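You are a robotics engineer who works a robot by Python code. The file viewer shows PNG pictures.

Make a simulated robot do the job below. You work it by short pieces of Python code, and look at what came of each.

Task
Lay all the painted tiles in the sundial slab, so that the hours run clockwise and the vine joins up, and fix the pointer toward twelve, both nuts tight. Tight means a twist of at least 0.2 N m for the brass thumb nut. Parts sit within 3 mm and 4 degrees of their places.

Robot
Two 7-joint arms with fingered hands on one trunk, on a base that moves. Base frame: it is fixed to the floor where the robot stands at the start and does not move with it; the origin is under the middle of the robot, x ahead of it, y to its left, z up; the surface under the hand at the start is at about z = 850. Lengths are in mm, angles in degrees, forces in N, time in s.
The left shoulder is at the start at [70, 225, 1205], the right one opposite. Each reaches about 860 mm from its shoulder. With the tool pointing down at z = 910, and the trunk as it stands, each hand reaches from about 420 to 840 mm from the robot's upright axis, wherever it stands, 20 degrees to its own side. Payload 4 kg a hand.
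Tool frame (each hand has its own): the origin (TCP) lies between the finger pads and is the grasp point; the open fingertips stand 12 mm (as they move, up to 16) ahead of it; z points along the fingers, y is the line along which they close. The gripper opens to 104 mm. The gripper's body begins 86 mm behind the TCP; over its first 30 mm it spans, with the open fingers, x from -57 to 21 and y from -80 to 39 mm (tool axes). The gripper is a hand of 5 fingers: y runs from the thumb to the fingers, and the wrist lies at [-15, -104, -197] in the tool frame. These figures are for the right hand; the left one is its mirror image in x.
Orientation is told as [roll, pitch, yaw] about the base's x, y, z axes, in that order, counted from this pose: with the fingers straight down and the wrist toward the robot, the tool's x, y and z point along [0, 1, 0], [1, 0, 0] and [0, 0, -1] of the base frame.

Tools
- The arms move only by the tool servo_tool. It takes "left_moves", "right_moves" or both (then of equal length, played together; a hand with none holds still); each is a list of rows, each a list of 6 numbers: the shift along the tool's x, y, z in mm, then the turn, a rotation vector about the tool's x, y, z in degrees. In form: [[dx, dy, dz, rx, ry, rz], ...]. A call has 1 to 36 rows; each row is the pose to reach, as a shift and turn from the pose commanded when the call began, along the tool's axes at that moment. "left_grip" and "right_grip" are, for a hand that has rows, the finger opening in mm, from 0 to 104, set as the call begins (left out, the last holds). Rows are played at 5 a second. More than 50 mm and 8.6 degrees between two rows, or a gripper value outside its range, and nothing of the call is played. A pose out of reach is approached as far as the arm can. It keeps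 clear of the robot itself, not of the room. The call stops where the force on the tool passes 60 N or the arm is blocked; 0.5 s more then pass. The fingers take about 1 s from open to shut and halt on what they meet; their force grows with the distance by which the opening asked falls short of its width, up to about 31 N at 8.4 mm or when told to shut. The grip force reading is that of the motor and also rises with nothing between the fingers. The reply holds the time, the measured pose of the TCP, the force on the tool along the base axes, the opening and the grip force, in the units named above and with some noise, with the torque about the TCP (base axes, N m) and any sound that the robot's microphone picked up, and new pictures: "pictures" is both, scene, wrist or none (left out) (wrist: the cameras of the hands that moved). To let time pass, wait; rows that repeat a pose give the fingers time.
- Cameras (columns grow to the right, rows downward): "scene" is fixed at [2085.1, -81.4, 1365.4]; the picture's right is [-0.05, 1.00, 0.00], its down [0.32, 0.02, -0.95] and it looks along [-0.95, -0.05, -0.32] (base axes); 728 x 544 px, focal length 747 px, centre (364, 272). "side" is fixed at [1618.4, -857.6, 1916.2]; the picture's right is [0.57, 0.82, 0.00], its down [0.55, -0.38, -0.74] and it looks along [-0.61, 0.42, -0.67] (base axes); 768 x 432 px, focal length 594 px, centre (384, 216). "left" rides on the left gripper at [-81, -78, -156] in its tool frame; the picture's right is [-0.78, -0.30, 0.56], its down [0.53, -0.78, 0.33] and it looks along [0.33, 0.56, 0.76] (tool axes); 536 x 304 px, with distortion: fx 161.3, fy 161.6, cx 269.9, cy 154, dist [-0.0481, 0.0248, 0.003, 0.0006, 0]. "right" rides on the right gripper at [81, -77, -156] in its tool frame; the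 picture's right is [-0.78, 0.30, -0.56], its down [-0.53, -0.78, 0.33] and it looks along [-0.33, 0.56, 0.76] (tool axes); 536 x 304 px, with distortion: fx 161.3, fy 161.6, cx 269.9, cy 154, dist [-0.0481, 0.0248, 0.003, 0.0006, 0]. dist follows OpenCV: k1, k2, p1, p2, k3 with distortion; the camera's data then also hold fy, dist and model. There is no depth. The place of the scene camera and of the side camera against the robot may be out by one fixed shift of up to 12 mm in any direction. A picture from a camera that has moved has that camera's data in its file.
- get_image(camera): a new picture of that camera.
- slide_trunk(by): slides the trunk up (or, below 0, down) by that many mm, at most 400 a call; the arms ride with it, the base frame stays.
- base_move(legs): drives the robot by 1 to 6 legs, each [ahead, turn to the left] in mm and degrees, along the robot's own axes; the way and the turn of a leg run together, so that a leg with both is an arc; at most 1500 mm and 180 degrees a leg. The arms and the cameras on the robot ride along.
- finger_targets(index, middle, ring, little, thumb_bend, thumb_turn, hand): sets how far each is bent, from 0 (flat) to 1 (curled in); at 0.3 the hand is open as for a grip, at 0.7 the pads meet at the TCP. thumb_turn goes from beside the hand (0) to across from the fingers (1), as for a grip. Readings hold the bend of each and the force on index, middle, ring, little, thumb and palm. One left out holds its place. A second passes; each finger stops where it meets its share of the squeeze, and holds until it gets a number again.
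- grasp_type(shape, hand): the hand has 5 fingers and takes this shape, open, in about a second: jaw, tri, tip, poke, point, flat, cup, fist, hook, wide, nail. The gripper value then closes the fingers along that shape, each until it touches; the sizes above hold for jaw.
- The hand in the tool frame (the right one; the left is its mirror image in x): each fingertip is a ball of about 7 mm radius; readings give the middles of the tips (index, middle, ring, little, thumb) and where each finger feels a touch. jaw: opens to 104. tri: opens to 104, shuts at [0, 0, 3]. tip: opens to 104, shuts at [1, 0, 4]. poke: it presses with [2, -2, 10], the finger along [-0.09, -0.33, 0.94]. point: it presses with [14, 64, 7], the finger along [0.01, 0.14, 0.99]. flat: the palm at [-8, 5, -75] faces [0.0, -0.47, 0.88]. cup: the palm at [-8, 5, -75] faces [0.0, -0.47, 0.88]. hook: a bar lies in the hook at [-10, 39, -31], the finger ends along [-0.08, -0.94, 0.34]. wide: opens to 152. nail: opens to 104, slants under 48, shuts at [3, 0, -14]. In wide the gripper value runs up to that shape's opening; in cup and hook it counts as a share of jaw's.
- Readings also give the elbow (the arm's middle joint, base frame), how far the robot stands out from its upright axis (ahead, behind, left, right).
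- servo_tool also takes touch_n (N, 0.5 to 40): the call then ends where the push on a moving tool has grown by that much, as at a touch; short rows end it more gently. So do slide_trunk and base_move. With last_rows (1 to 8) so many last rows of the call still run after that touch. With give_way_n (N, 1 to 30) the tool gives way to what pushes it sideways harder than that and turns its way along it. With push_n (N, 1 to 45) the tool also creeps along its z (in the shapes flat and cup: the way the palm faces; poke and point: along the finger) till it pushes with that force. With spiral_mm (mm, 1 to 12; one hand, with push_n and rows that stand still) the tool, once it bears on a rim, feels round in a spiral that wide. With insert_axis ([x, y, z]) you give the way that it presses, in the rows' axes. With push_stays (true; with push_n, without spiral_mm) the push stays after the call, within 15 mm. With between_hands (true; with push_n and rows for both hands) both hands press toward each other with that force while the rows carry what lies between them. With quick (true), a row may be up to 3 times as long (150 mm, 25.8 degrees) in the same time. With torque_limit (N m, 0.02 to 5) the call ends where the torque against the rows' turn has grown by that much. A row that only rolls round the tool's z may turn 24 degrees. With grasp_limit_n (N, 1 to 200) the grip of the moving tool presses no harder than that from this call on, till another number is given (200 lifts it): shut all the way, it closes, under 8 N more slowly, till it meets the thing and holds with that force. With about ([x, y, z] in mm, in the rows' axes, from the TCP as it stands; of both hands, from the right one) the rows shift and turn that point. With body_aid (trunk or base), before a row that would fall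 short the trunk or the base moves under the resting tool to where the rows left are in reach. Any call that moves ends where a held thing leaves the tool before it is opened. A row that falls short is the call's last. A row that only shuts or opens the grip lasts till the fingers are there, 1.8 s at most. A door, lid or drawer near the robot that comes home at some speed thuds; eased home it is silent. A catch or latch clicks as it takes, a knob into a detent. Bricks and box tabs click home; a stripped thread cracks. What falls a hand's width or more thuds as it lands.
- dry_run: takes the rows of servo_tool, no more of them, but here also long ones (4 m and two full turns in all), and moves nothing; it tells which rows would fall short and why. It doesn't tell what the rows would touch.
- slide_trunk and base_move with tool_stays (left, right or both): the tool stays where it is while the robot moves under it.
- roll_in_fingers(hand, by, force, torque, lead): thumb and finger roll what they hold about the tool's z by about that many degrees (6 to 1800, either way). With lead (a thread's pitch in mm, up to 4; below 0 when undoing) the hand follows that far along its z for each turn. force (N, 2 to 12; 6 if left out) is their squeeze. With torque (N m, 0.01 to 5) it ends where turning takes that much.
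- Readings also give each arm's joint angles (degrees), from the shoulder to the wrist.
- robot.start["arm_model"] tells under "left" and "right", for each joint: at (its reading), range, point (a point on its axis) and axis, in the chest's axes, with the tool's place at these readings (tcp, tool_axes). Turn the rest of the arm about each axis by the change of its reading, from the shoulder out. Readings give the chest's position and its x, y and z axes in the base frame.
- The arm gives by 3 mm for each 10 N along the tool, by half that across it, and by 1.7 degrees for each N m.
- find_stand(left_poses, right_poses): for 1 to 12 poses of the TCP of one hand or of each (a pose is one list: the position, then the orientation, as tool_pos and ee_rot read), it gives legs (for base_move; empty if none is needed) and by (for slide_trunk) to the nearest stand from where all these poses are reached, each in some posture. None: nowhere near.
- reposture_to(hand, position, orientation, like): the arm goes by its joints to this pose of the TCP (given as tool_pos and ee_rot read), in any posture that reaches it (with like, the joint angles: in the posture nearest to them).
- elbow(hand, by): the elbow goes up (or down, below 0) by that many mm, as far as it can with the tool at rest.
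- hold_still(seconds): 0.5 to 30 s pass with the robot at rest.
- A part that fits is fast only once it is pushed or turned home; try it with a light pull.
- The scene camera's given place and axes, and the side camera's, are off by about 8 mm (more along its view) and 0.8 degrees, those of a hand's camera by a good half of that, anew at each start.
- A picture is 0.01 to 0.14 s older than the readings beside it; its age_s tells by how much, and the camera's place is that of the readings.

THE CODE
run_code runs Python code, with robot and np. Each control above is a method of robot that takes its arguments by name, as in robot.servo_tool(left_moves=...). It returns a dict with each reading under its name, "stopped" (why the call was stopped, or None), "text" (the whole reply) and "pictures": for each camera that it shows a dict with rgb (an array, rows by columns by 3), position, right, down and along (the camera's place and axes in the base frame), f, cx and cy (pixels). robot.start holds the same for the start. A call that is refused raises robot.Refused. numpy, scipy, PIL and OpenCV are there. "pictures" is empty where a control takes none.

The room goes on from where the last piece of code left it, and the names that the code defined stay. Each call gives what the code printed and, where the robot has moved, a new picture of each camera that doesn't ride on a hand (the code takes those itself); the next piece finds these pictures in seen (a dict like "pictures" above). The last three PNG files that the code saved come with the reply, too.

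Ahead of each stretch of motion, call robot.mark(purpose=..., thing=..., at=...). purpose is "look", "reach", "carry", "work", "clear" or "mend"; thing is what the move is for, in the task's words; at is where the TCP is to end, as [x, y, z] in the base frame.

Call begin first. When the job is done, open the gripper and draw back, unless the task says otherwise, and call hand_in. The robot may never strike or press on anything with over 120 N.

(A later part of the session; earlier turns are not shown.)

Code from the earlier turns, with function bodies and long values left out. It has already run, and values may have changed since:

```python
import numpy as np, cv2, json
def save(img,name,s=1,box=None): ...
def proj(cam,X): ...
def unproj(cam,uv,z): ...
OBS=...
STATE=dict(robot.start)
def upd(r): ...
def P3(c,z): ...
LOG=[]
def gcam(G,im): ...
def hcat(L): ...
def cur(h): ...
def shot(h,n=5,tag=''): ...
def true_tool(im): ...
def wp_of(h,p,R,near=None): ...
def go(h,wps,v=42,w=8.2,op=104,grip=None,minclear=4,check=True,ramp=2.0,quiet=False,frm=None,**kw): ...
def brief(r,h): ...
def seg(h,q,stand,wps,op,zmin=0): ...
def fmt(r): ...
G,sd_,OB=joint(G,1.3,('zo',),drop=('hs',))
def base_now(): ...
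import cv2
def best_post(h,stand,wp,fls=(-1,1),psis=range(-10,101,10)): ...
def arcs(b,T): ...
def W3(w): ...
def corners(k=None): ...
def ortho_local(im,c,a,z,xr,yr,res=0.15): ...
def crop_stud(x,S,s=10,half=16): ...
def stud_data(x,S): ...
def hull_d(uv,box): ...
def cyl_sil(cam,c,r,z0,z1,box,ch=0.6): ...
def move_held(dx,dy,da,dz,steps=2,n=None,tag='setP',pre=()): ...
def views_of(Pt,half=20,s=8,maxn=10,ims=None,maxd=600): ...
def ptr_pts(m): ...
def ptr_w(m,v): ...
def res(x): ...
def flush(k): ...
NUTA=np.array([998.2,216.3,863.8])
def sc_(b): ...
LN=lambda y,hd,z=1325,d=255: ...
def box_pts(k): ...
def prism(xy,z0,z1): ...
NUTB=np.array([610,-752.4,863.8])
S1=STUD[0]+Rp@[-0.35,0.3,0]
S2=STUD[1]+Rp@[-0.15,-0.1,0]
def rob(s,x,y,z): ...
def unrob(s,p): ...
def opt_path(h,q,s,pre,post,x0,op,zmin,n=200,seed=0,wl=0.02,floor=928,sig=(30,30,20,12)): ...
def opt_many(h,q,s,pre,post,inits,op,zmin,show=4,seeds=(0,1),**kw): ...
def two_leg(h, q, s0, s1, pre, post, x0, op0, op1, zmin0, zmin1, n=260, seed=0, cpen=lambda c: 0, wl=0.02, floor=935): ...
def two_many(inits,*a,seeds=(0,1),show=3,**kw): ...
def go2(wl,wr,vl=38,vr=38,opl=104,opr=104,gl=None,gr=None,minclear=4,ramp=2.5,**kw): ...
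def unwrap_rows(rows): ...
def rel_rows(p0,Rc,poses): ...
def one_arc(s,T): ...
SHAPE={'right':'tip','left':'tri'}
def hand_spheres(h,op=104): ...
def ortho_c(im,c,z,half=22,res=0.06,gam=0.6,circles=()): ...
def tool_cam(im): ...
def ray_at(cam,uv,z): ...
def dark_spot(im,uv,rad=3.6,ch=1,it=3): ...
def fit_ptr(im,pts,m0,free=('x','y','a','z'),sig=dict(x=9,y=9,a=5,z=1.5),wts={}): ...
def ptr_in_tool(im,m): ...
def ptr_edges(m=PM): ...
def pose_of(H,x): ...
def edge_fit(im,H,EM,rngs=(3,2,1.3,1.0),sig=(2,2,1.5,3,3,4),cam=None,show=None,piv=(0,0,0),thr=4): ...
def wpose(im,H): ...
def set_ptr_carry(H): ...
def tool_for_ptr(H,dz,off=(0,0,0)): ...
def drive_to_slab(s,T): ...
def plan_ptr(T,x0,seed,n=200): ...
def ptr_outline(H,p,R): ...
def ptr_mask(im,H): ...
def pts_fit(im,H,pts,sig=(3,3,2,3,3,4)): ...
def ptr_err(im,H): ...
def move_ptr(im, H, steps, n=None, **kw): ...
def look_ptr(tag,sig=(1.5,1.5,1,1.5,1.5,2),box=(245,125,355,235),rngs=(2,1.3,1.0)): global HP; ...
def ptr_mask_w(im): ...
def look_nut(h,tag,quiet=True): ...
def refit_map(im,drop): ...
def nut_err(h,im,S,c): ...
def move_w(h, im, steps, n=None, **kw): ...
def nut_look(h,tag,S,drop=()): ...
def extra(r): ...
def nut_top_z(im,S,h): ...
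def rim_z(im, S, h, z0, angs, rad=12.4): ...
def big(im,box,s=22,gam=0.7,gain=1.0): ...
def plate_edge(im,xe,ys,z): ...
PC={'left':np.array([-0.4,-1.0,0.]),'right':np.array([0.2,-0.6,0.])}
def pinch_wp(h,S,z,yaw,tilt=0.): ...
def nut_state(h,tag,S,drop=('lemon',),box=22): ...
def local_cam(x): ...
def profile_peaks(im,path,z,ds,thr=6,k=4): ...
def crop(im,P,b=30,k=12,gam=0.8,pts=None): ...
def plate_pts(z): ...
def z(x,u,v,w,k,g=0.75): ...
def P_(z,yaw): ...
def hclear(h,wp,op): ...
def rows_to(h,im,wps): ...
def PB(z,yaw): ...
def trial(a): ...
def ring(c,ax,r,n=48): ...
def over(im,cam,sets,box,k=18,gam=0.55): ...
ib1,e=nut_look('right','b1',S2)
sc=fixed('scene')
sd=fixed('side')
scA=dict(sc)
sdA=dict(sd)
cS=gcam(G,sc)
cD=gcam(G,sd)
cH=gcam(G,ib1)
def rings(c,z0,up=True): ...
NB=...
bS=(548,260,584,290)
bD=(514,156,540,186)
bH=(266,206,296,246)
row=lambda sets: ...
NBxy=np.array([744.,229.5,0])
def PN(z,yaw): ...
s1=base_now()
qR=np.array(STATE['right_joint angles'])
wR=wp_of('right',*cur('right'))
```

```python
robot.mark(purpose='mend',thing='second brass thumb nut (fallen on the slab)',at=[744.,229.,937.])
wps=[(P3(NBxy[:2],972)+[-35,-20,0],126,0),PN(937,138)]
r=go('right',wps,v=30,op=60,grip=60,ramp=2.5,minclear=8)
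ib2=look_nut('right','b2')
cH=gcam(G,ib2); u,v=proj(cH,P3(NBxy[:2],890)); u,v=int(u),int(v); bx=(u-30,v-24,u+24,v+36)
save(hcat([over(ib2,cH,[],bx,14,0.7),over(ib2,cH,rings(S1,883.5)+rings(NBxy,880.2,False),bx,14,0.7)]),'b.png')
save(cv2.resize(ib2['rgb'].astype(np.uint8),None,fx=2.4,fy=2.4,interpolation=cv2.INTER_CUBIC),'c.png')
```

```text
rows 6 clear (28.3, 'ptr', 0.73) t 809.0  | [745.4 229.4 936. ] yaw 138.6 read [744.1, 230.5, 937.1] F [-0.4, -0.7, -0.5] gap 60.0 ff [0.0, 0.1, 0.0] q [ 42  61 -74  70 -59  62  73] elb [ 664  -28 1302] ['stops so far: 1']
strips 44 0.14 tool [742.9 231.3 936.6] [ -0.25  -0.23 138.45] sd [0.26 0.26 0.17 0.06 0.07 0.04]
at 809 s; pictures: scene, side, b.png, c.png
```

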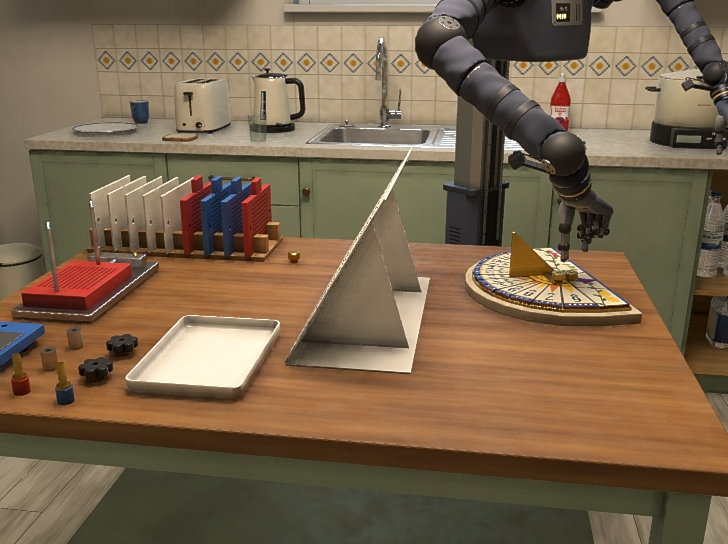

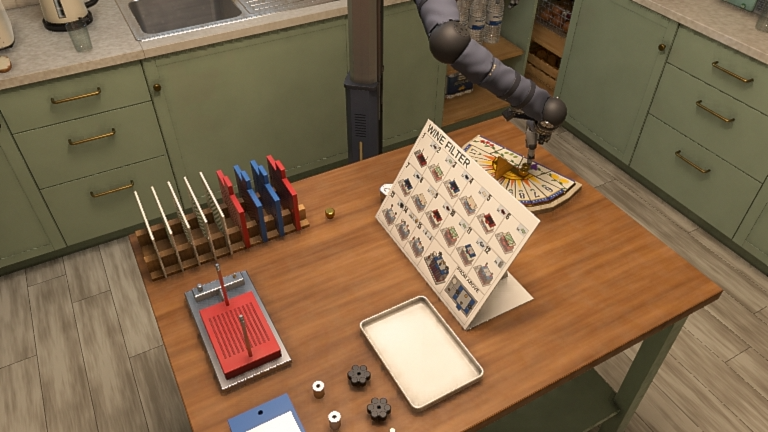

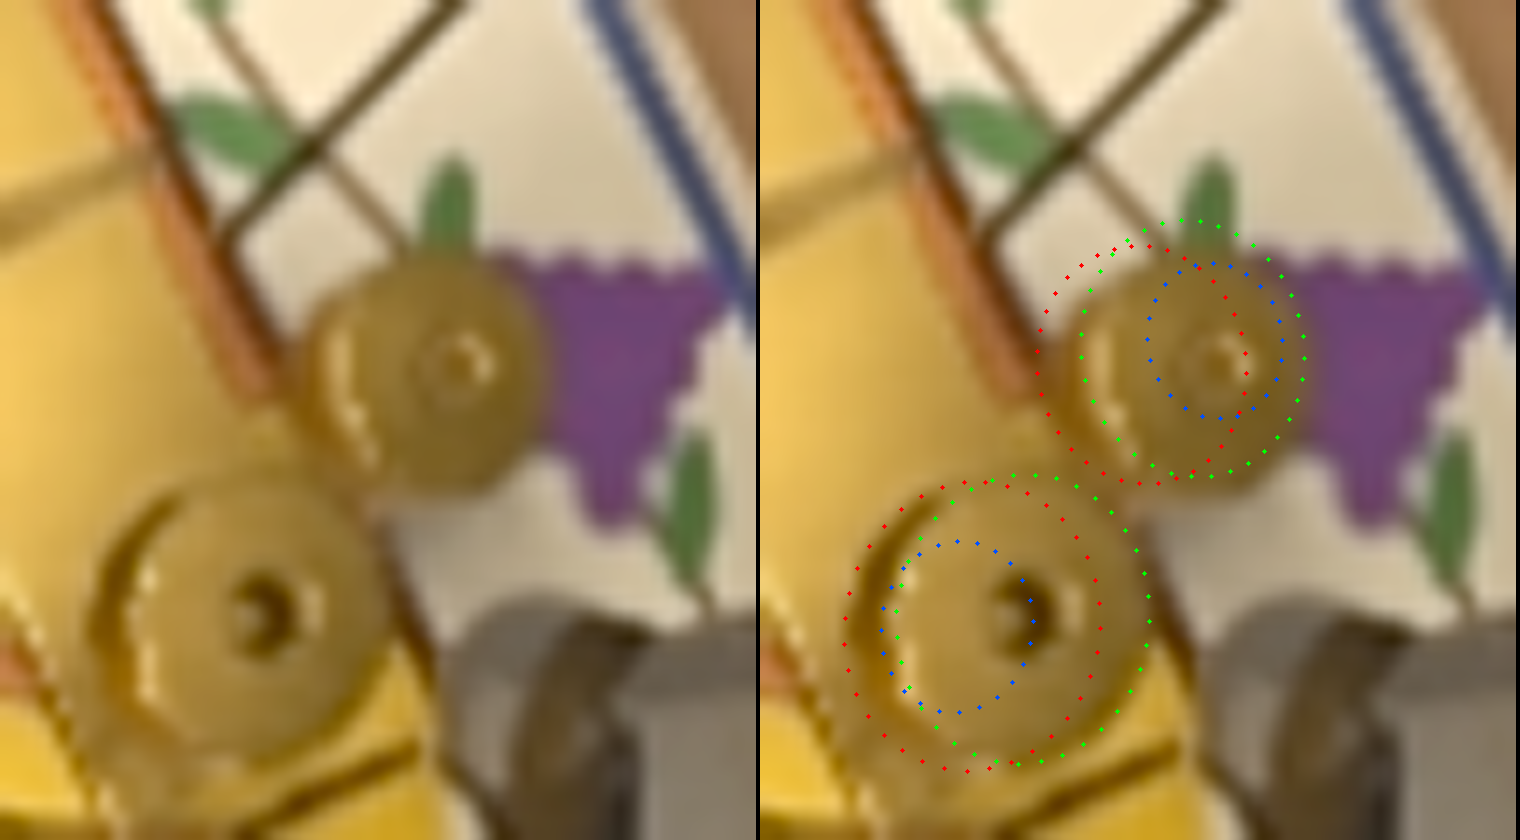

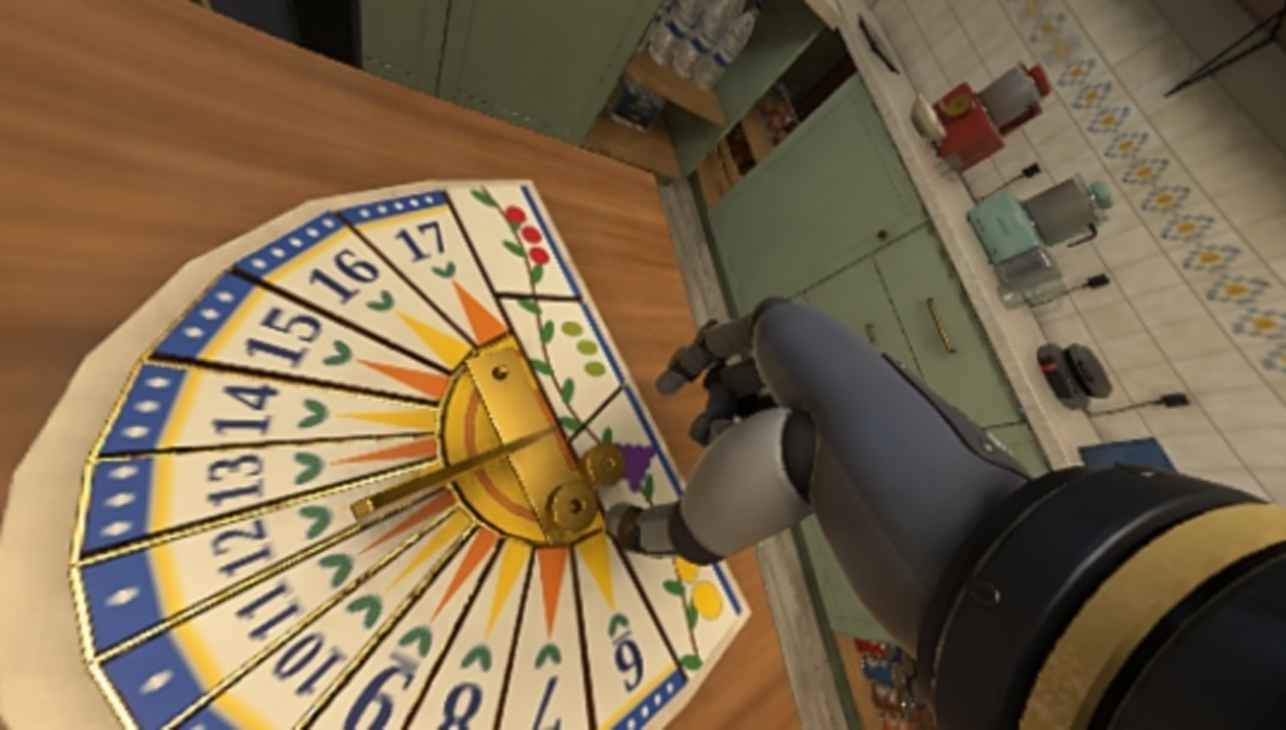

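```python
ib2h=shot('right',24,'b2h'); im=dict(ib2); im['rgb']=ib2h['rgb']
x0,y0,x1,y1=bx
def enh(im,box,k=22,lo=2,hi=98):
    x0,y0,x1,y1=box; a=im['rgb'][y0:y1,x0:x1].astype(float); gr=a[...,0]*0.6+a[...,1]*0.4; l,h_=np.percentile(gr,[lo,hi])
    gr=np.clip((gr-l)/(h_-l),0,1); return np.repeat((255*cv2.resize(gr,None,fx=k,fy=k,interpolation=cv2.INTER_CUBIC).clip(0,1)).astype(np.uint8)[...,None],3,2)
uB=np.array([x0+440/14-0.5,y0+378/14-0.5]); uA=np.array([x0+262/14-0.5,y0+620/14-0.5])
bB=(int(uB[0])-12,int(uB[1])-12,int(uB[0])+12,int(uB[1])+12); bA=(int(uA[0])-13,int(uA[1])-12,int(uA[0])+13,int(uA[1])+12)
for zz in (891.2,893,895.4,897): print(zz,np.round(unproj(cH,uB,zz),1),np.round(unproj(cS,np.array([571.6,272.8+0.6]),zz),1),np.round(unproj(cD,np.array([525.7,165.0]),zz),1))
print('A',np.round(unproj(cH,uA,898.8),1))
NB=np.array(unproj(cH,uB,895.4)).ravel()
save(np.vstack([hcat([enh(im,bB,26,2,75),enh(im,bA,26,2,85)])]),'b.png')
save(hcat([over(im,cH,rings(NB,880.2),bx,12,0.7),over(im,cH,rings(np.array(unproj(cH,uB,891.2)).ravel(),880.2,False),bx,12,0.7)]),'c.png')
```

```text
891.2 [747.  229.  891.2] [739.4 231.  891.2] [742.2 231.9 891.2]
893 [747. 228. 893.] [744.6 229.7 893. ] [743.7 229.9 893. ]
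895.4 [747.  226.6 895.4] [751.5 228.1 895.4] [745.8 227.3 895.4]
897 [747.  225.7 897. ] [756.1 227.  897. ] [747.2 225.6 897. ]
A [762.2 201.3 898.8]
at 809 s; pictures: b.png, c.png
```

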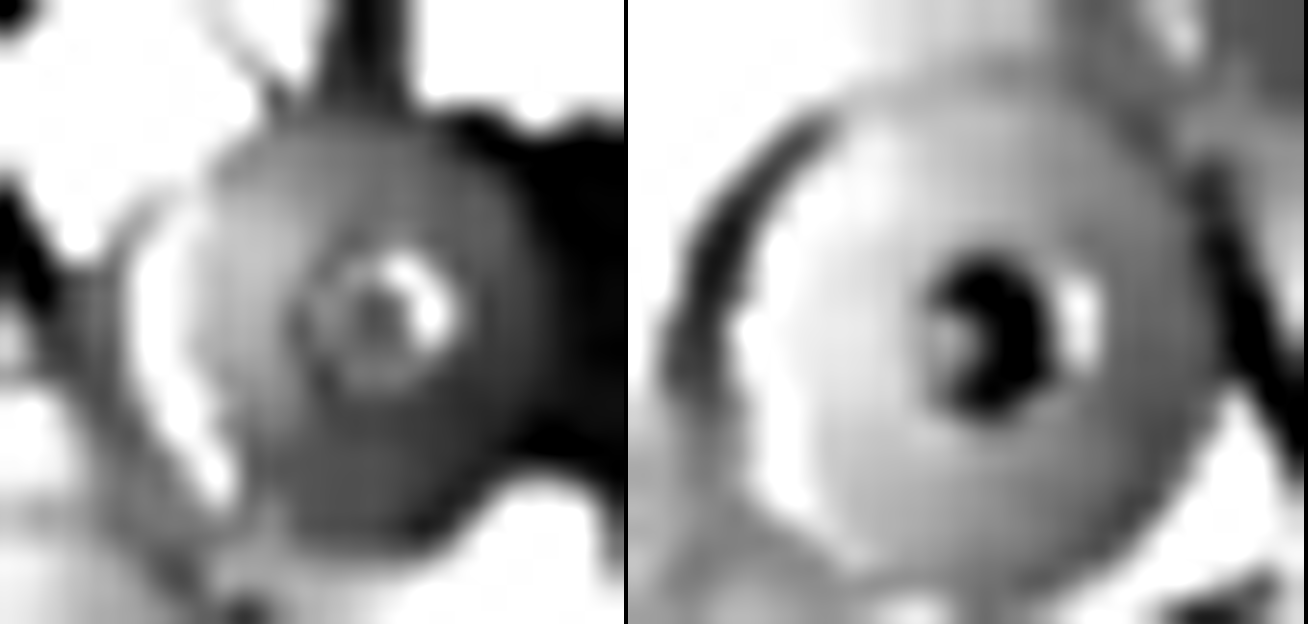

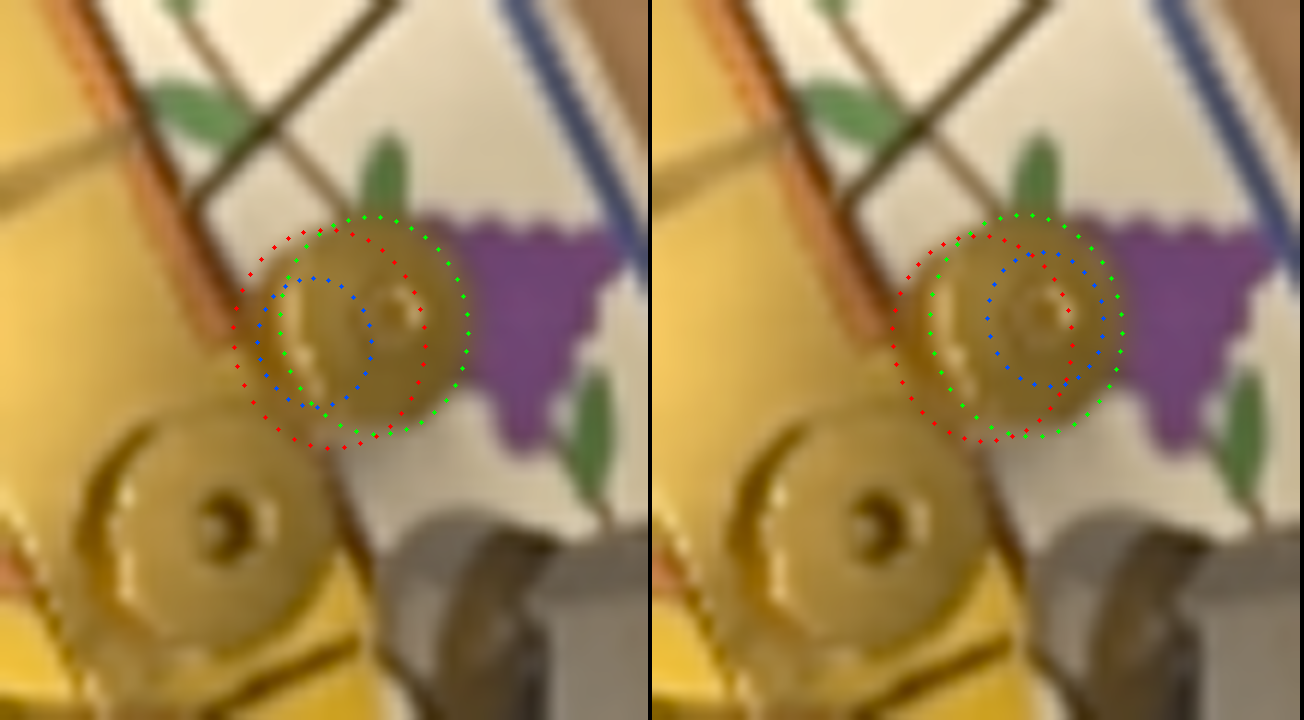

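```python
def near(im,P,w,k,gam=0.7):
    u,v=proj(gcam(G,im),np.array(P,float)); u,v=int(round(u)),int(round(v))
    return over(im,gcam(G,im),[],(u-w,v-w,u+w,v+w),k,gam)
A0=P3(np.array(NUTA)[:2],859); B0=P3(np.array(NUTB)[:2],859)
r1=[near(LOG[i],A0,w,k) for i,w,k in ((139,15,12),(140,15,12),(89,10,18),(84,10,18))]
r2=[near(LOG[i],P,w,k) for i,P,w,k in ((127,B0,15,12),(128,B0,15,12),(67,A0,18,10),(32,A0,10,18))]
save(np.vstack([hcat(r1),hcat(r2)]),'b.png')
print([(i,im['cam'],im['tag']) for i,im in enumerate(LOG) if im.get('cam') not in ('left','right')][:40])
print([(i,im['tag']) for i,im in enumerate(LOG)][124:])
```

```text
[]
[(124, 'setPsun'), (125, 'relsun'), (126, 'over1'), (127, 'hovernutB'), (128, 'downnutB'), (129, 'closednutB'), (130, 'heldnutB'), (131, 'hoverptr'), (132, 'downptr'), (133, 'closedptr'), (134, 'heldptr'), (135, 'hoverPptr'), (136, 'hoverQptr'), (137, 'setPptr'), (138, 'relptr'), (139, 'hovernutA'), (140, 'downnutA'), (141, 'closednutA'), (142, 'hoverPnutA'), (143, 'setPnutA'), (144, 'seatnutA'), (145, 'roll1A'), (146, 'roll2A'), (147, 'chknutB'), (148, 'recA'), (149, 'recA2'), (150, 'a11'), (151, 'rb'), (152, 'a12'), (153, 'a13'), (154, 'a14'), (155, 'a15'), (156, 'a16'), (157, 'a17'), (158, 'b0'), (159, 'b0'), (160, 'b1'), (161, 'b2'), (162, 'b2h')]
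at 809 s; pictures: b.png
```

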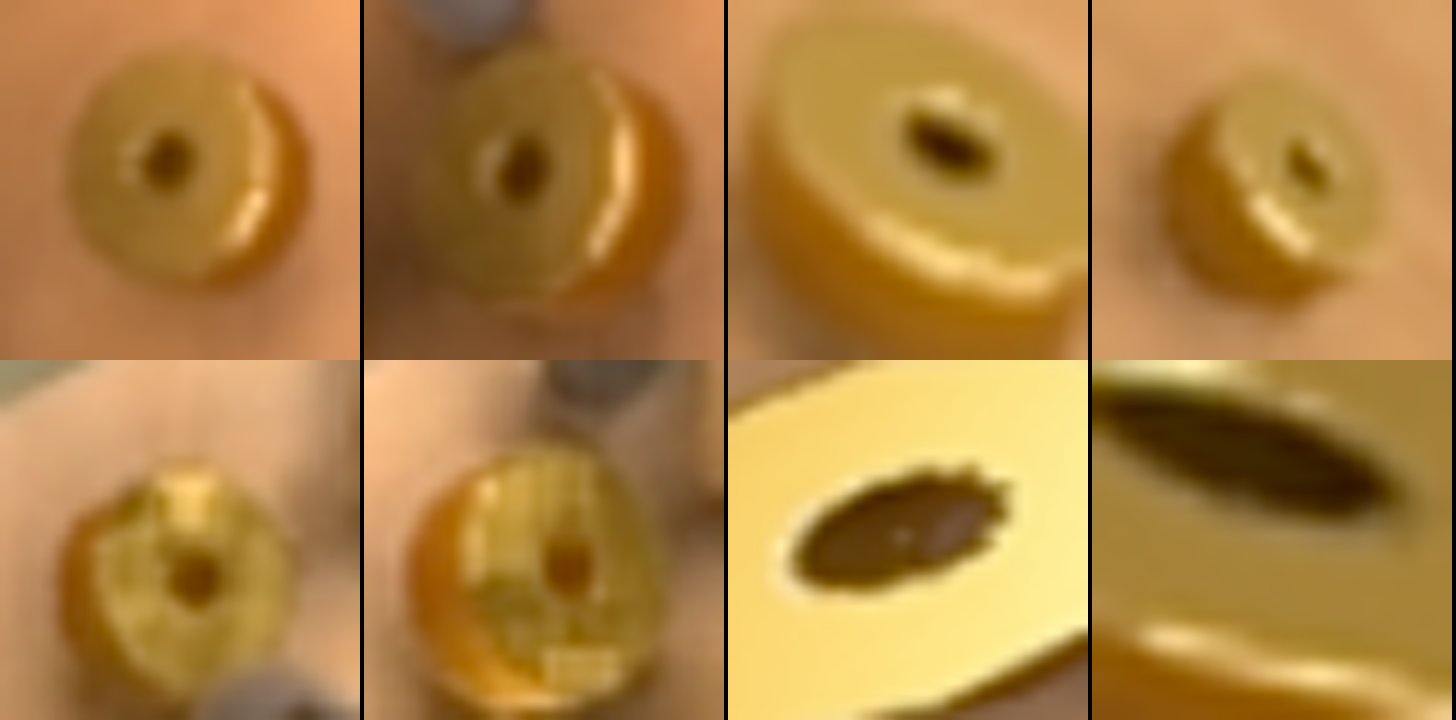

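```python
def rect(im,P,half=24,n=420,gam=0.75):
    cam=gcam(G,im); C=np.array(im['position'],float); d=np.array(P,float)-C; d/=np.linalg.norm(d); ex=np.cross(d,[0,0,1.]); ex/=np.linalg.norm(ex); ey=np.cross(d,ex)
    t=np.linspace(-half,half,n); X,Y=np.meshgrid(t,t); W=np.array(P,float)+X[...,None]*ex+Y[...,None]*ey
    uv=np.array(proj(cam,W.reshape(-1,3))).reshape(n,n,2).astype(np.float32)
    a=cv2.remap(im['rgb'].astype(np.float32),uv[...,0],uv[...,1],cv2.INTER_CUBIC); a=(255*np.clip(a/np.percentile(a,99.5),0,1)**gam).astype(np.uint8)
    el=np.degrees(np.arcsin(-d[2])); a=np.ascontiguousarray(a); cv2.putText(a,'%s el %.0f'%(im.get('tag',''),el),(4,16),0,0.5,(0,255,255),1)
    for k in range(-20,21,5): y=int((k+half)/(2*half)*n); cv2.line(a,(0,y),(8,y),(0,255,255),1); cv2.line(a,(y,n-1),(y,n-9),(0,255,255),1)
    return a
save(np.vstack([hcat([rect(LOG[i],A0,n=380) for i in (89,88,32,93)]),hcat([rect(LOG[i],A0,n=380) for i in (67,84,82)]+[rect(im,P3(NB[:2],888),n=380)])]),'b.png')
```

```text
at 809 s; pictures: b.png
```

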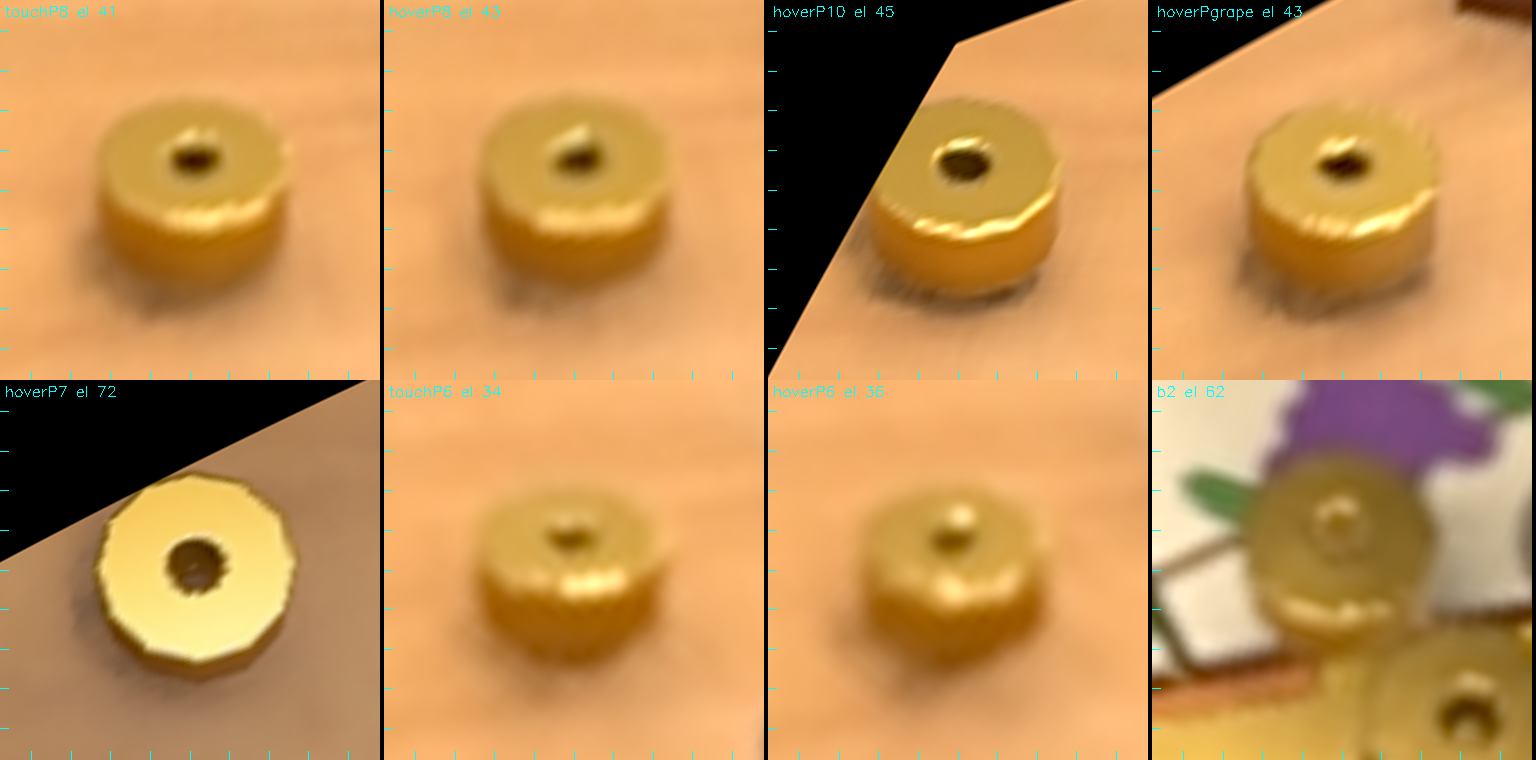

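```python
def rect2(im,P,sets,half=24,n=380,gam=0.75):
    a=rect(im,P,half,n,gam); C=np.array(im['position'],float); P=np.array(P,float); d=P-C; D=np.linalg.norm(d); d/=D; ex=np.cross(d,[0,0,1.]); ex/=np.linalg.norm(ex); ey=np.cross(d,ex)
    for Q,col in sets:
        for q_ in Q:
            w=q_-C; w=w*D/(w@d); cv2.circle(a,(int(round((w@ex+half)/(2*half)*(n-1))),int(round((w@ey+half)/(2*half)*(n-1)))),1,col,-1)
    return a
def plain(c,zt,H=12.3,r=12.1): return [(ring(P3(c[:2],zt),[0,0,1],r-0.5,40),(0,255,0)),(ring(P3(c[:2],zt-H+0.5),[0,0,1],r,40),(255,0,0))]
scA['tag']='scene'; sdA['tag']='side'
views=[LOG[153],LOG[157],ib1,im,scA,sdA]
PA=S1+[0,0,892]
save(np.vstack([hcat([rect2(v_,PA,[],n=260) for v_ in views]),hcat([rect2(v_,PA,plain(S1,898.8),n=260) for v_ in views]),hcat([rect2(v_,PA,plain(S1,895.6),n=260) for v_ in views])]),'b.png')
def plate_ring(z):
    Q=plate_pts(z)[[0,1,3,2,0]]; return np.vstack([np.linspace(Q[i],Q[i+1],int(np.linalg.norm(Q[i+1]-Q[i])/2)) for i in range(4)])
views2=[LOG[150],LOG[153],LOG[157],ib1,im]
PS=S2+[0,0,884]
save(np.vstack([hcat([rect2(v_,PS,[],n=310,gam=1.2) for v_ in views2]),hcat([rect2(v_,PS,[(plate_ring(883.3),(0,255,0))],n=310,gam=1.2) for v_ in views2]),hcat([rect2(v_,PS,[(plate_ring(886.4),(255,0,0))],n=310,gam=1.2) for v_ in views2])]),'c.png')
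```

```text
at 809 s; pictures: b.png, c.png
```

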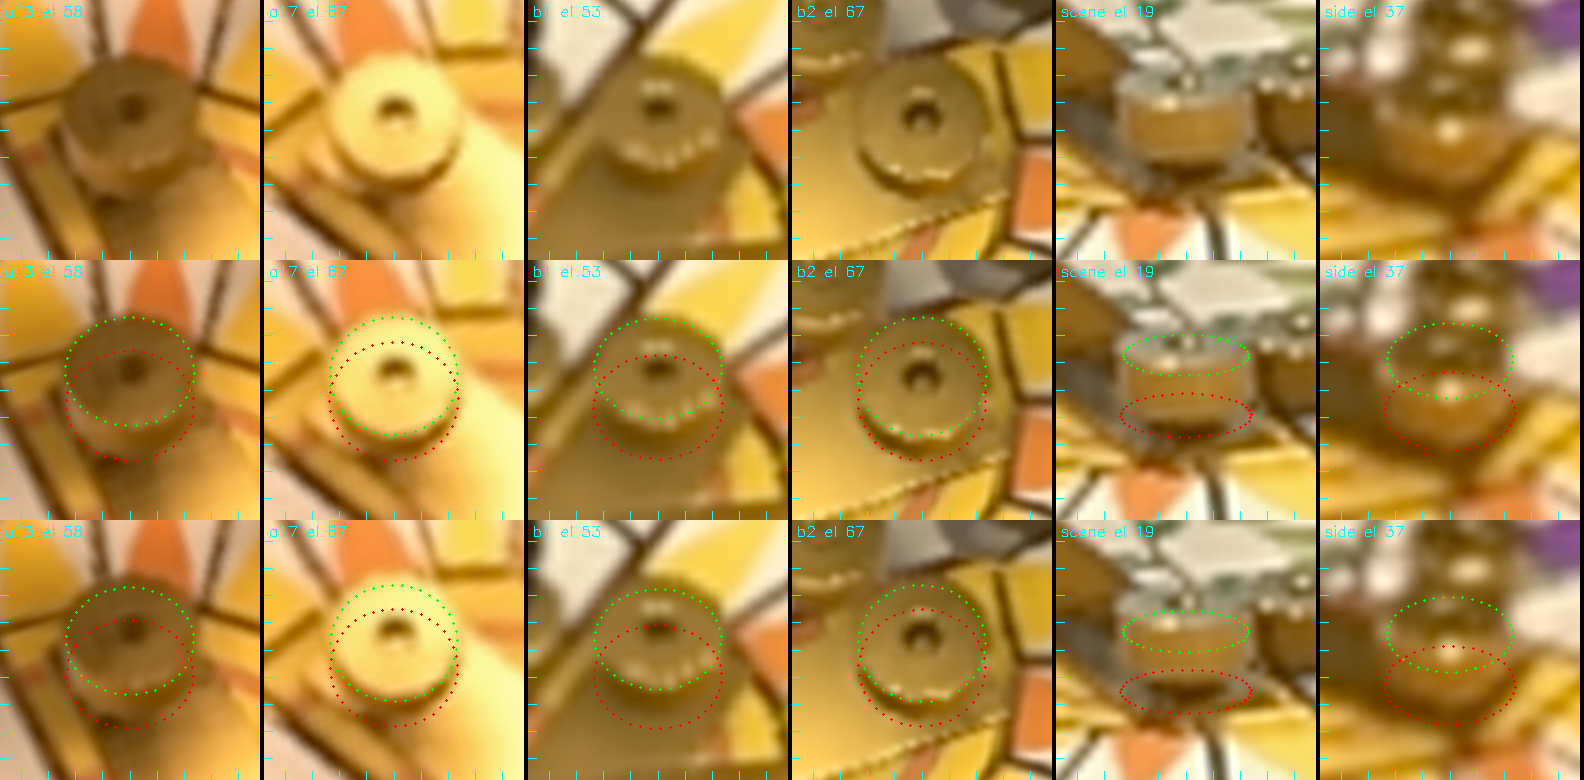

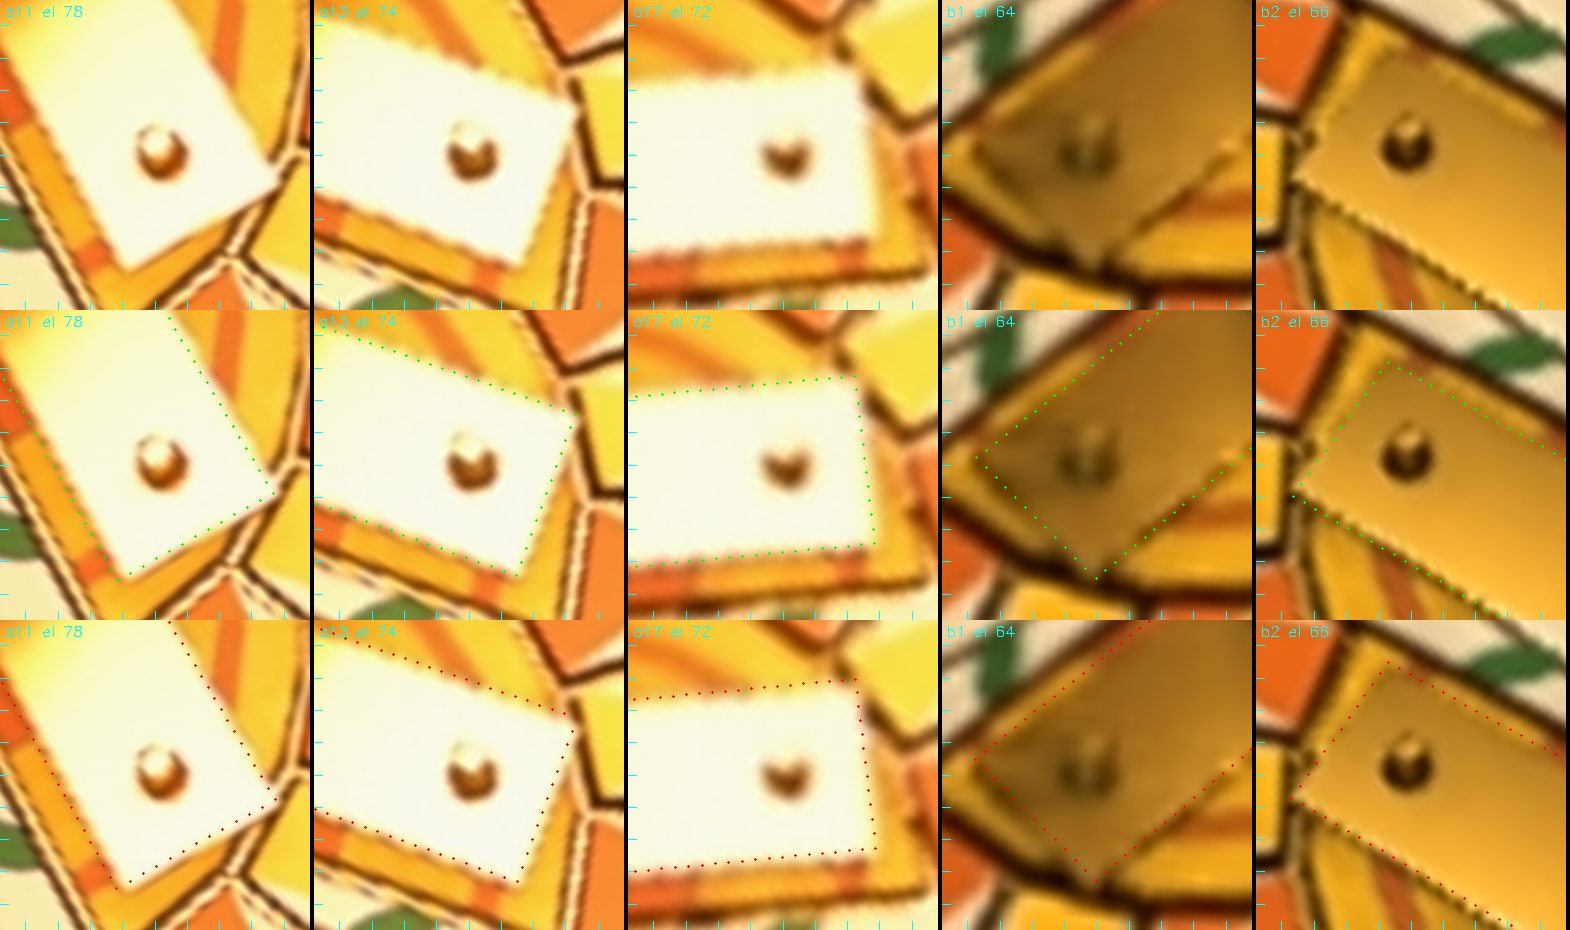

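```python
NBxy=np.array([747.,227.3,0]); PC['right']=np.array([-0.2,0.,0.])
from scipy.spatial import ConvexHull
def hull_eq(P): 
    E=ConvexHull(P).equations; return np.unique(np.round(E,6),axis=0)
OBS['nutA']=hull_eq(np.vstack([ring(S1+[0,0,z_],[0,0,1],12.3,16) for z_ in (884,899)]))
c0=(S1+S2)/2; exP=(S1-S2)/np.linalg.norm(S1-S2); eyP=np.array([-exP[1],exP[0],0])
OBS['pplate']=hull_eq(np.array([c0+exP*a+eyP*b+[0,0,z_] for a in (-53.5,53.5) for b in (-14,14.5) for z_ in (880,885)]))
SHAPE['right']='tri'
for yaw in (165,172,177,181,185,190):
    print(yaw,[ {k:v for k,v in hclear('right',PN(894,yaw),op).items() if k in ('nutA','pplate','ptr')} for op in (36,20)])
s1=base_now(); qR=np.array(STATE['right_joint angles']); wR=wp_of('right',*cur('right'))
q3,r1=seg('right',qR,s1,[wR,PN(925,168),PN(912,180),PN(894,180)],38); print(fmt(r1))
SHAPE['right']='tip'
print(hand_spheres('right',36)[:12].round(1))
```

```text
165 [{'ptr': 8.6, 'nutA': 0.6, 'pplate': -1.0}, {'ptr': 6.1, 'nutA': 0.6, 'pplate': -1.0}]
172 [{'ptr': 6.4, 'nutA': 3.4, 'pplate': -1.0}, {'ptr': 4.5, 'nutA': 2.7, 'pplate': -0.6}]
177 [{'ptr': 4.9, 'nutA': 4.0, 'pplate': -1.0}, {'ptr': 3.4, 'nutA': 4.0, 'pplate': 0.8}]
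181 [{'ptr': 3.6, 'nutA': 5.6, 'pplate': 0.2}, {'ptr': 2.8, 'nutA': 4.0, 'pplate': 1.2}]
185 [{'ptr': 2.4, 'nutA': 7.2, 'pplate': 1.1}, {'ptr': 3.2, 'nutA': 5.0, 'pplate': -0.1}]
190 [{'ptr': 0.9, 'nutA': 9.1, 'pplate': -1.2}, {'ptr': 3.8, 'nutA': 6.3, 'pplate': -1.6}]
m31(J6) arm 85 card hand -0 pplate body 393 err 1 dq 4 n 6 q [49, 45, -80, 48, -72, 83, 39]
[[  1.   25.    3.5   7.5]
 [ -9.   -3.5 -42.    8. ]
 [  0.  -25.    2.    8. ]
 [  3.   30.  -18.    9. ]
 [  6.   42.  -42.   11. ]
 [ 11.   46.  -62.   11. ]
 [ 11.   32.  -82.   12. ]
 [-10.   10.  -30.    9. ]
 [-10.   32.  -36.   10. ]
 [-10.   46.  -62.   11. ]
 [-10.   32.  -82.   12. ]
 [-28.   30.  -40.   11. ]]
at 809 s; pictures: none, as the robot has not moved
```

```python
robot.mark(purpose='mend',thing='second brass thumb nut (fallen on the slab)',at=[746.7,228.8,894.5])
r=upd(robot.grasp_type(shape='tri',hand='right')); SHAPE['right']='tri'
NBxy=np.array([747.,227.3,0])+1.3*eyP
wR=wp_of('right',*cur('right')); pt,Rt_=true_tool(ib2); off=wR[0]-pt; print('cur-true',off)
def PNc(z,yaw): w=PN(z,yaw); return (w[0]+off*[1,1,0],w[1],w[2])
r=go('right',[PNc(928,165),PNc(912,182)],v=20,op=40,grip=37,ramp=2.0,minclear=5)
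ib3=look_nut('right','b3'); ib3h=shot('right',20,'b3h'); im3=dict(ib3); im3['rgb']=ib3h['rgb']
PBc=np.array([747.,227.3,888])
def upside(c,z0=880.2): return [(ring(P3(c[:2],z0+14),[0,0,1],9.7,40),(0,120,255)),(ring(P3(c[:2],z0+10.5),[0,0,1],12,40),(0,255,0)),(ring(P3(c[:2],z0+0.5),[0,0,1],12,40),(255,0,0))]
def upright(c,z0=880.2): return [(ring(P3(c[:2],z0+14),[0,0,1],11.6,40),(0,255,0)),(ring(P3(c[:2],z0+3.5),[0,0,1],12,40),(255,0,0))]
save(np.vstack([hcat([rect2(im3,PBc,[],20,480),rect2(im3,PBc,upright(PBc),20,480),rect2(im3,PBc,upside(PBc),20,480)]),hcat([rect2(im3,S1+[0,0,892.5],[],20,480),rect2(LOG[128],B0,[],20,480),rect2(LOG[140],A0,[],20,480)])]),'b.png')
print(STATE['right_fingertips'])
```

```text
cur-true [ 1.82468966 -0.42402372 -1.00726441]
rows 7 clear (8.9, 'nutA', 0.87) t 812.2  | [748.  227.2 913.7] yaw 181.6 read [747.0, 227.3, 914.3] F [0.2, 0.1, 0.2] gap 37.0 ff [0.0, 0.0, 0.1] q [ 50  47 -80  52 -72  85  41] elb [ 675   56 1277] ['stops so far: 1']
strips 35 0.29 tool [746.5 228.7 913.3] [-0.0000e+00 -1.5000e-01 -1.7863e+02] sd [0.25 0.24 0.11 0.05 0.06 0.04]
[[8.9, 26.1, 3.4], [-8.5, 24.5, 3.6], [-24.7, -6.4, -55.7], [-36.2, -8.0, -61.9], [0.1, -26.3, 3.1]]
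at 812 s; pictures: scene, side, b.png
```

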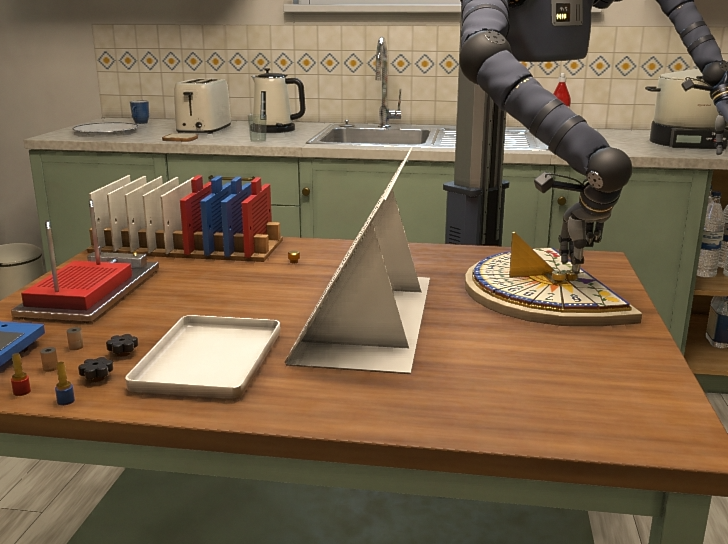

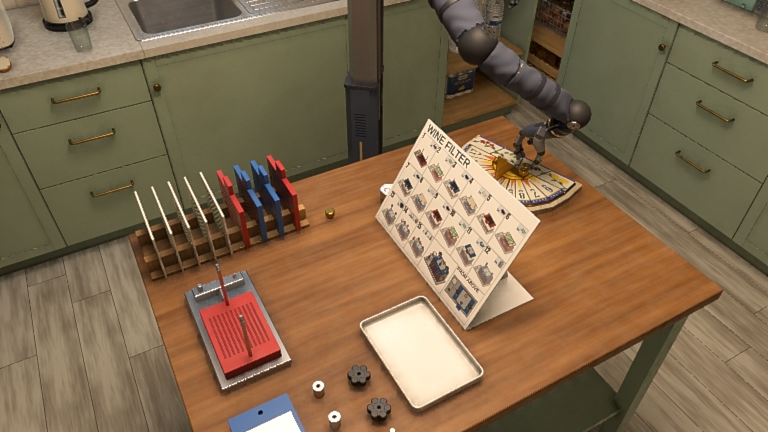

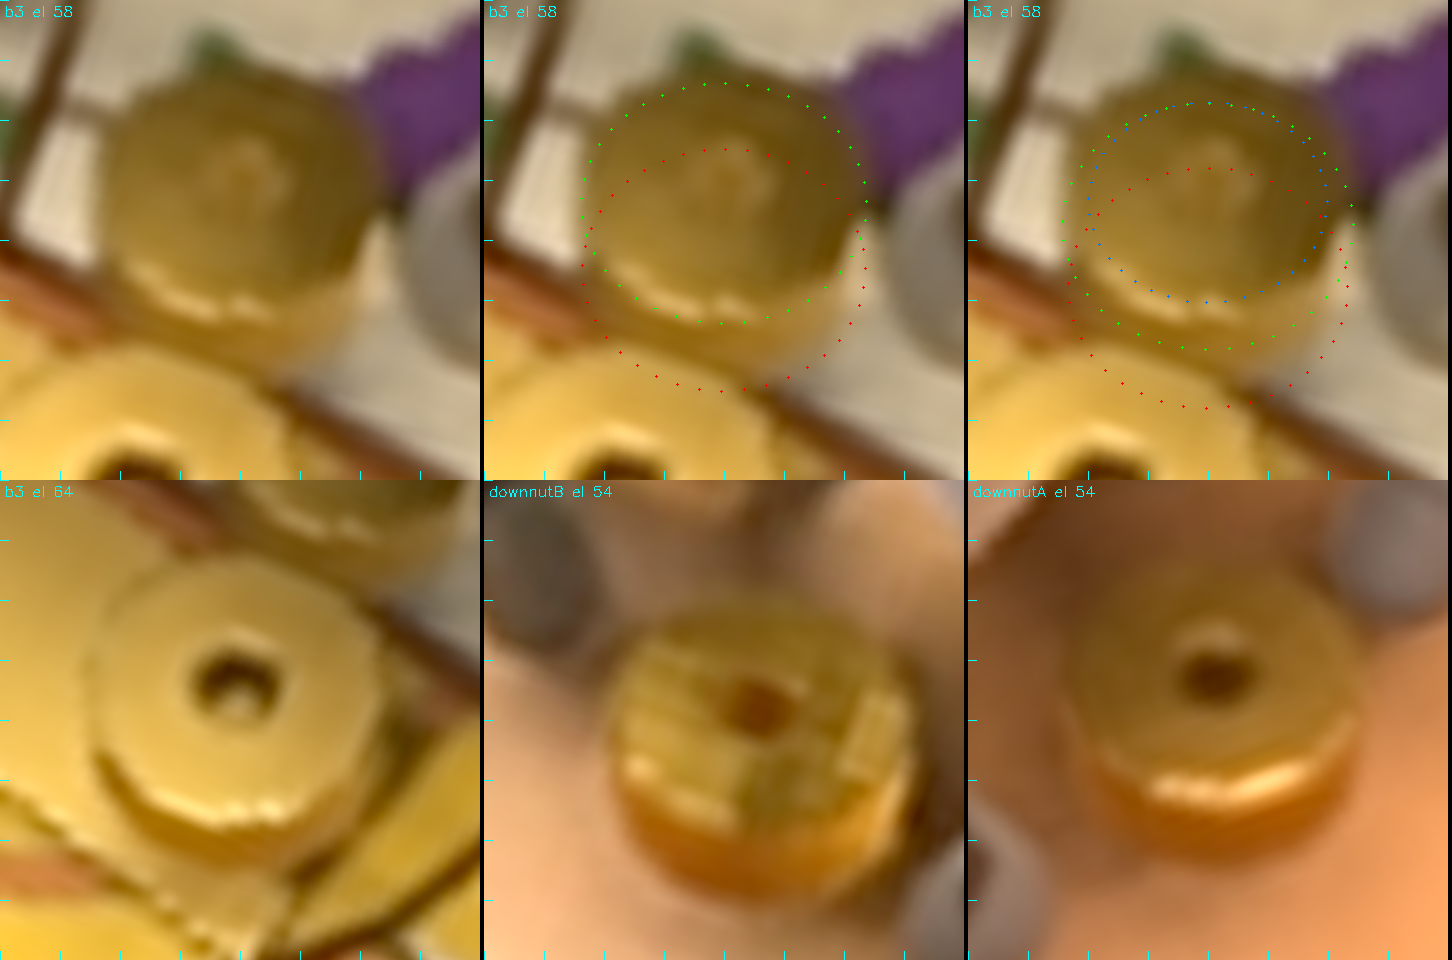

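```python
NBxy=np.array([746.8,227.3,0])+1.2*eyP
rows=rows_to('right',ib3,[PN(z_,182) for z_ in (908,902,898,895.8,895.0)])
r=upd(robot.servo_tool(right_moves=rows,touch_n=2.5)); brief(r,'right'); print(r.get('right_touch'),r['right_fingertips'])
ib4=look_nut('right','b4')
save(hcat([rect2(ib4,PBc,[],32,560),rect2(ib4,PBc,upright(np.array([746.8,227.3]),881),32,560)]),'b.png')
```

```text
t 813.7  | [749.3 227.1 894.7] yaw 182.4 read [747.4, 227.3, 895.4] F [0.3, -0.3, -0.1] gap 37.2 ff [0.1, 0.0, 0.1] q [ 49  45 -80  49 -73  84  38] elb [ 670   66 1271] ['stops so far: 1']
None [[8.9, 26.1, 3.4], [-8.5, 24.5, 3.6], [-24.7, -6.4, -55.7], [-36.2, -8.0, -61.9], [-0.1, -27.2, 2.5]]
strips 38 0.29 tool [746.3 228.6 894.8] [ 8.0000e-02  3.8000e-01 -1.7769e+02] sd [0.21 0.21 0.09 0.05 0.05 0.04]
at 814 s; pictures: scene, side, b.png
```

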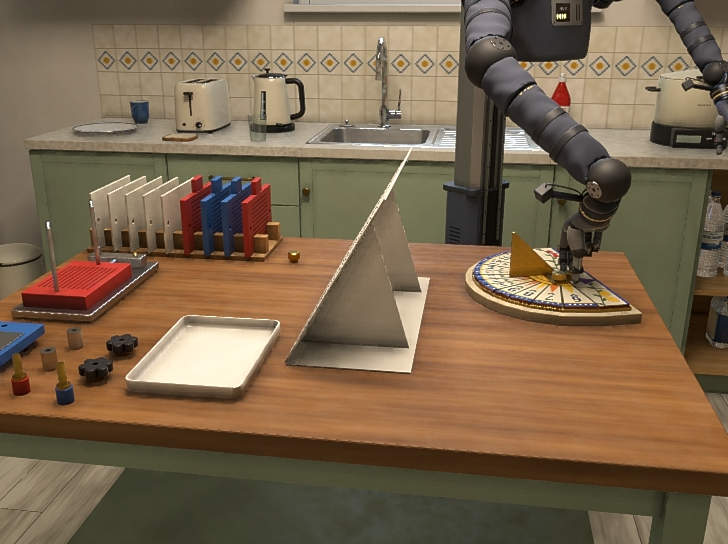

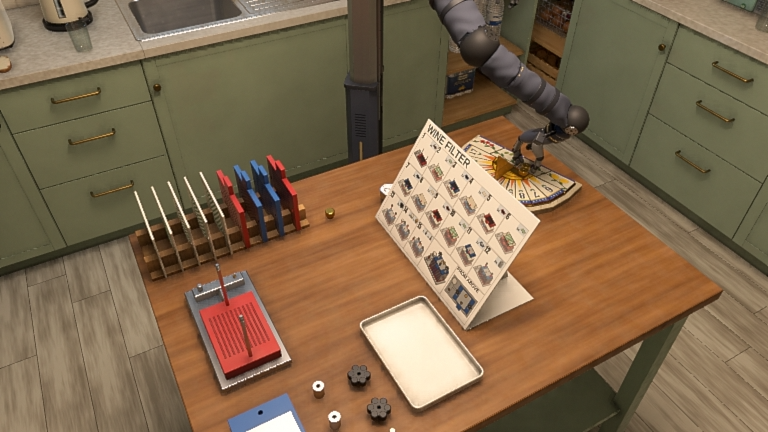

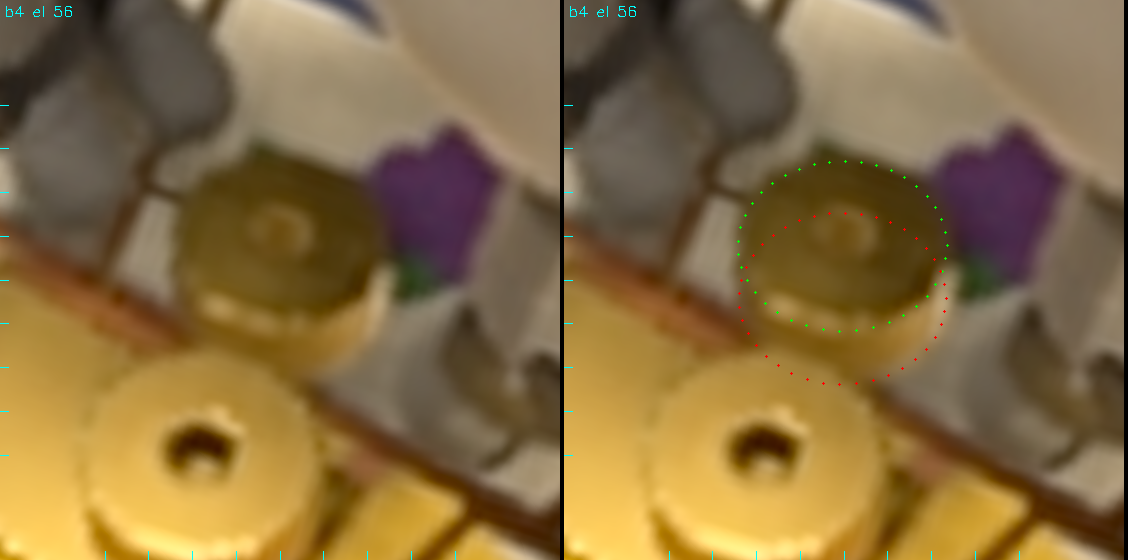

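```python
r=upd(robot.servo_tool(right_moves=[[0,0,0.6,0,0,0]]*6,right_grip=10,grasp_limit_n=12)); brief(r,'right'); print(r.get('right_touch'),r['right_fingertips'],r['right_moment'])
ib5=look_nut('right','b5')
p,R=true_tool(ib5); cB=P3(p[:2],888)
save(hcat([rect2(ib5,cB,[],32,560),rect2(ib5,cB,upright(p+R@np.array([-0.2,0,0]),881),32,560)]),'b.png')
```

```text
t 815.9  | [749.2 227.8 893.8] yaw 182.5 read [748.2, 227.7, 895.1] F [0.7, 0.3, 0.3] gap 18.1 ff [4.9, 1.7, 6.7] q [ 49  44 -80  48 -73  84  38] elb [ 671   63 1266] ['stops so far: 1']
[[7.6, 11.0, 4.3], [-5.7, 9.5, 2.9], None, None, [0.2, -10.2, 2.8]] [[9.8, 16.5, 3.9], [-8.7, 14.0, 3.2], [-25.2, -5.4, -64.3], [-37.0, -5.6, -71.3], [-0.2, -16.5, 1.6]] [0.0, -0.02, 0.0]
strips 38 0.30 tool [746.4 228.9 893.6] [ 7.0000e-02  3.8000e-01 -1.7769e+02] sd [0.21 0.21 0.09 0.05 0.05 0.04]
at 816 s; pictures: scene, side, b.png
```

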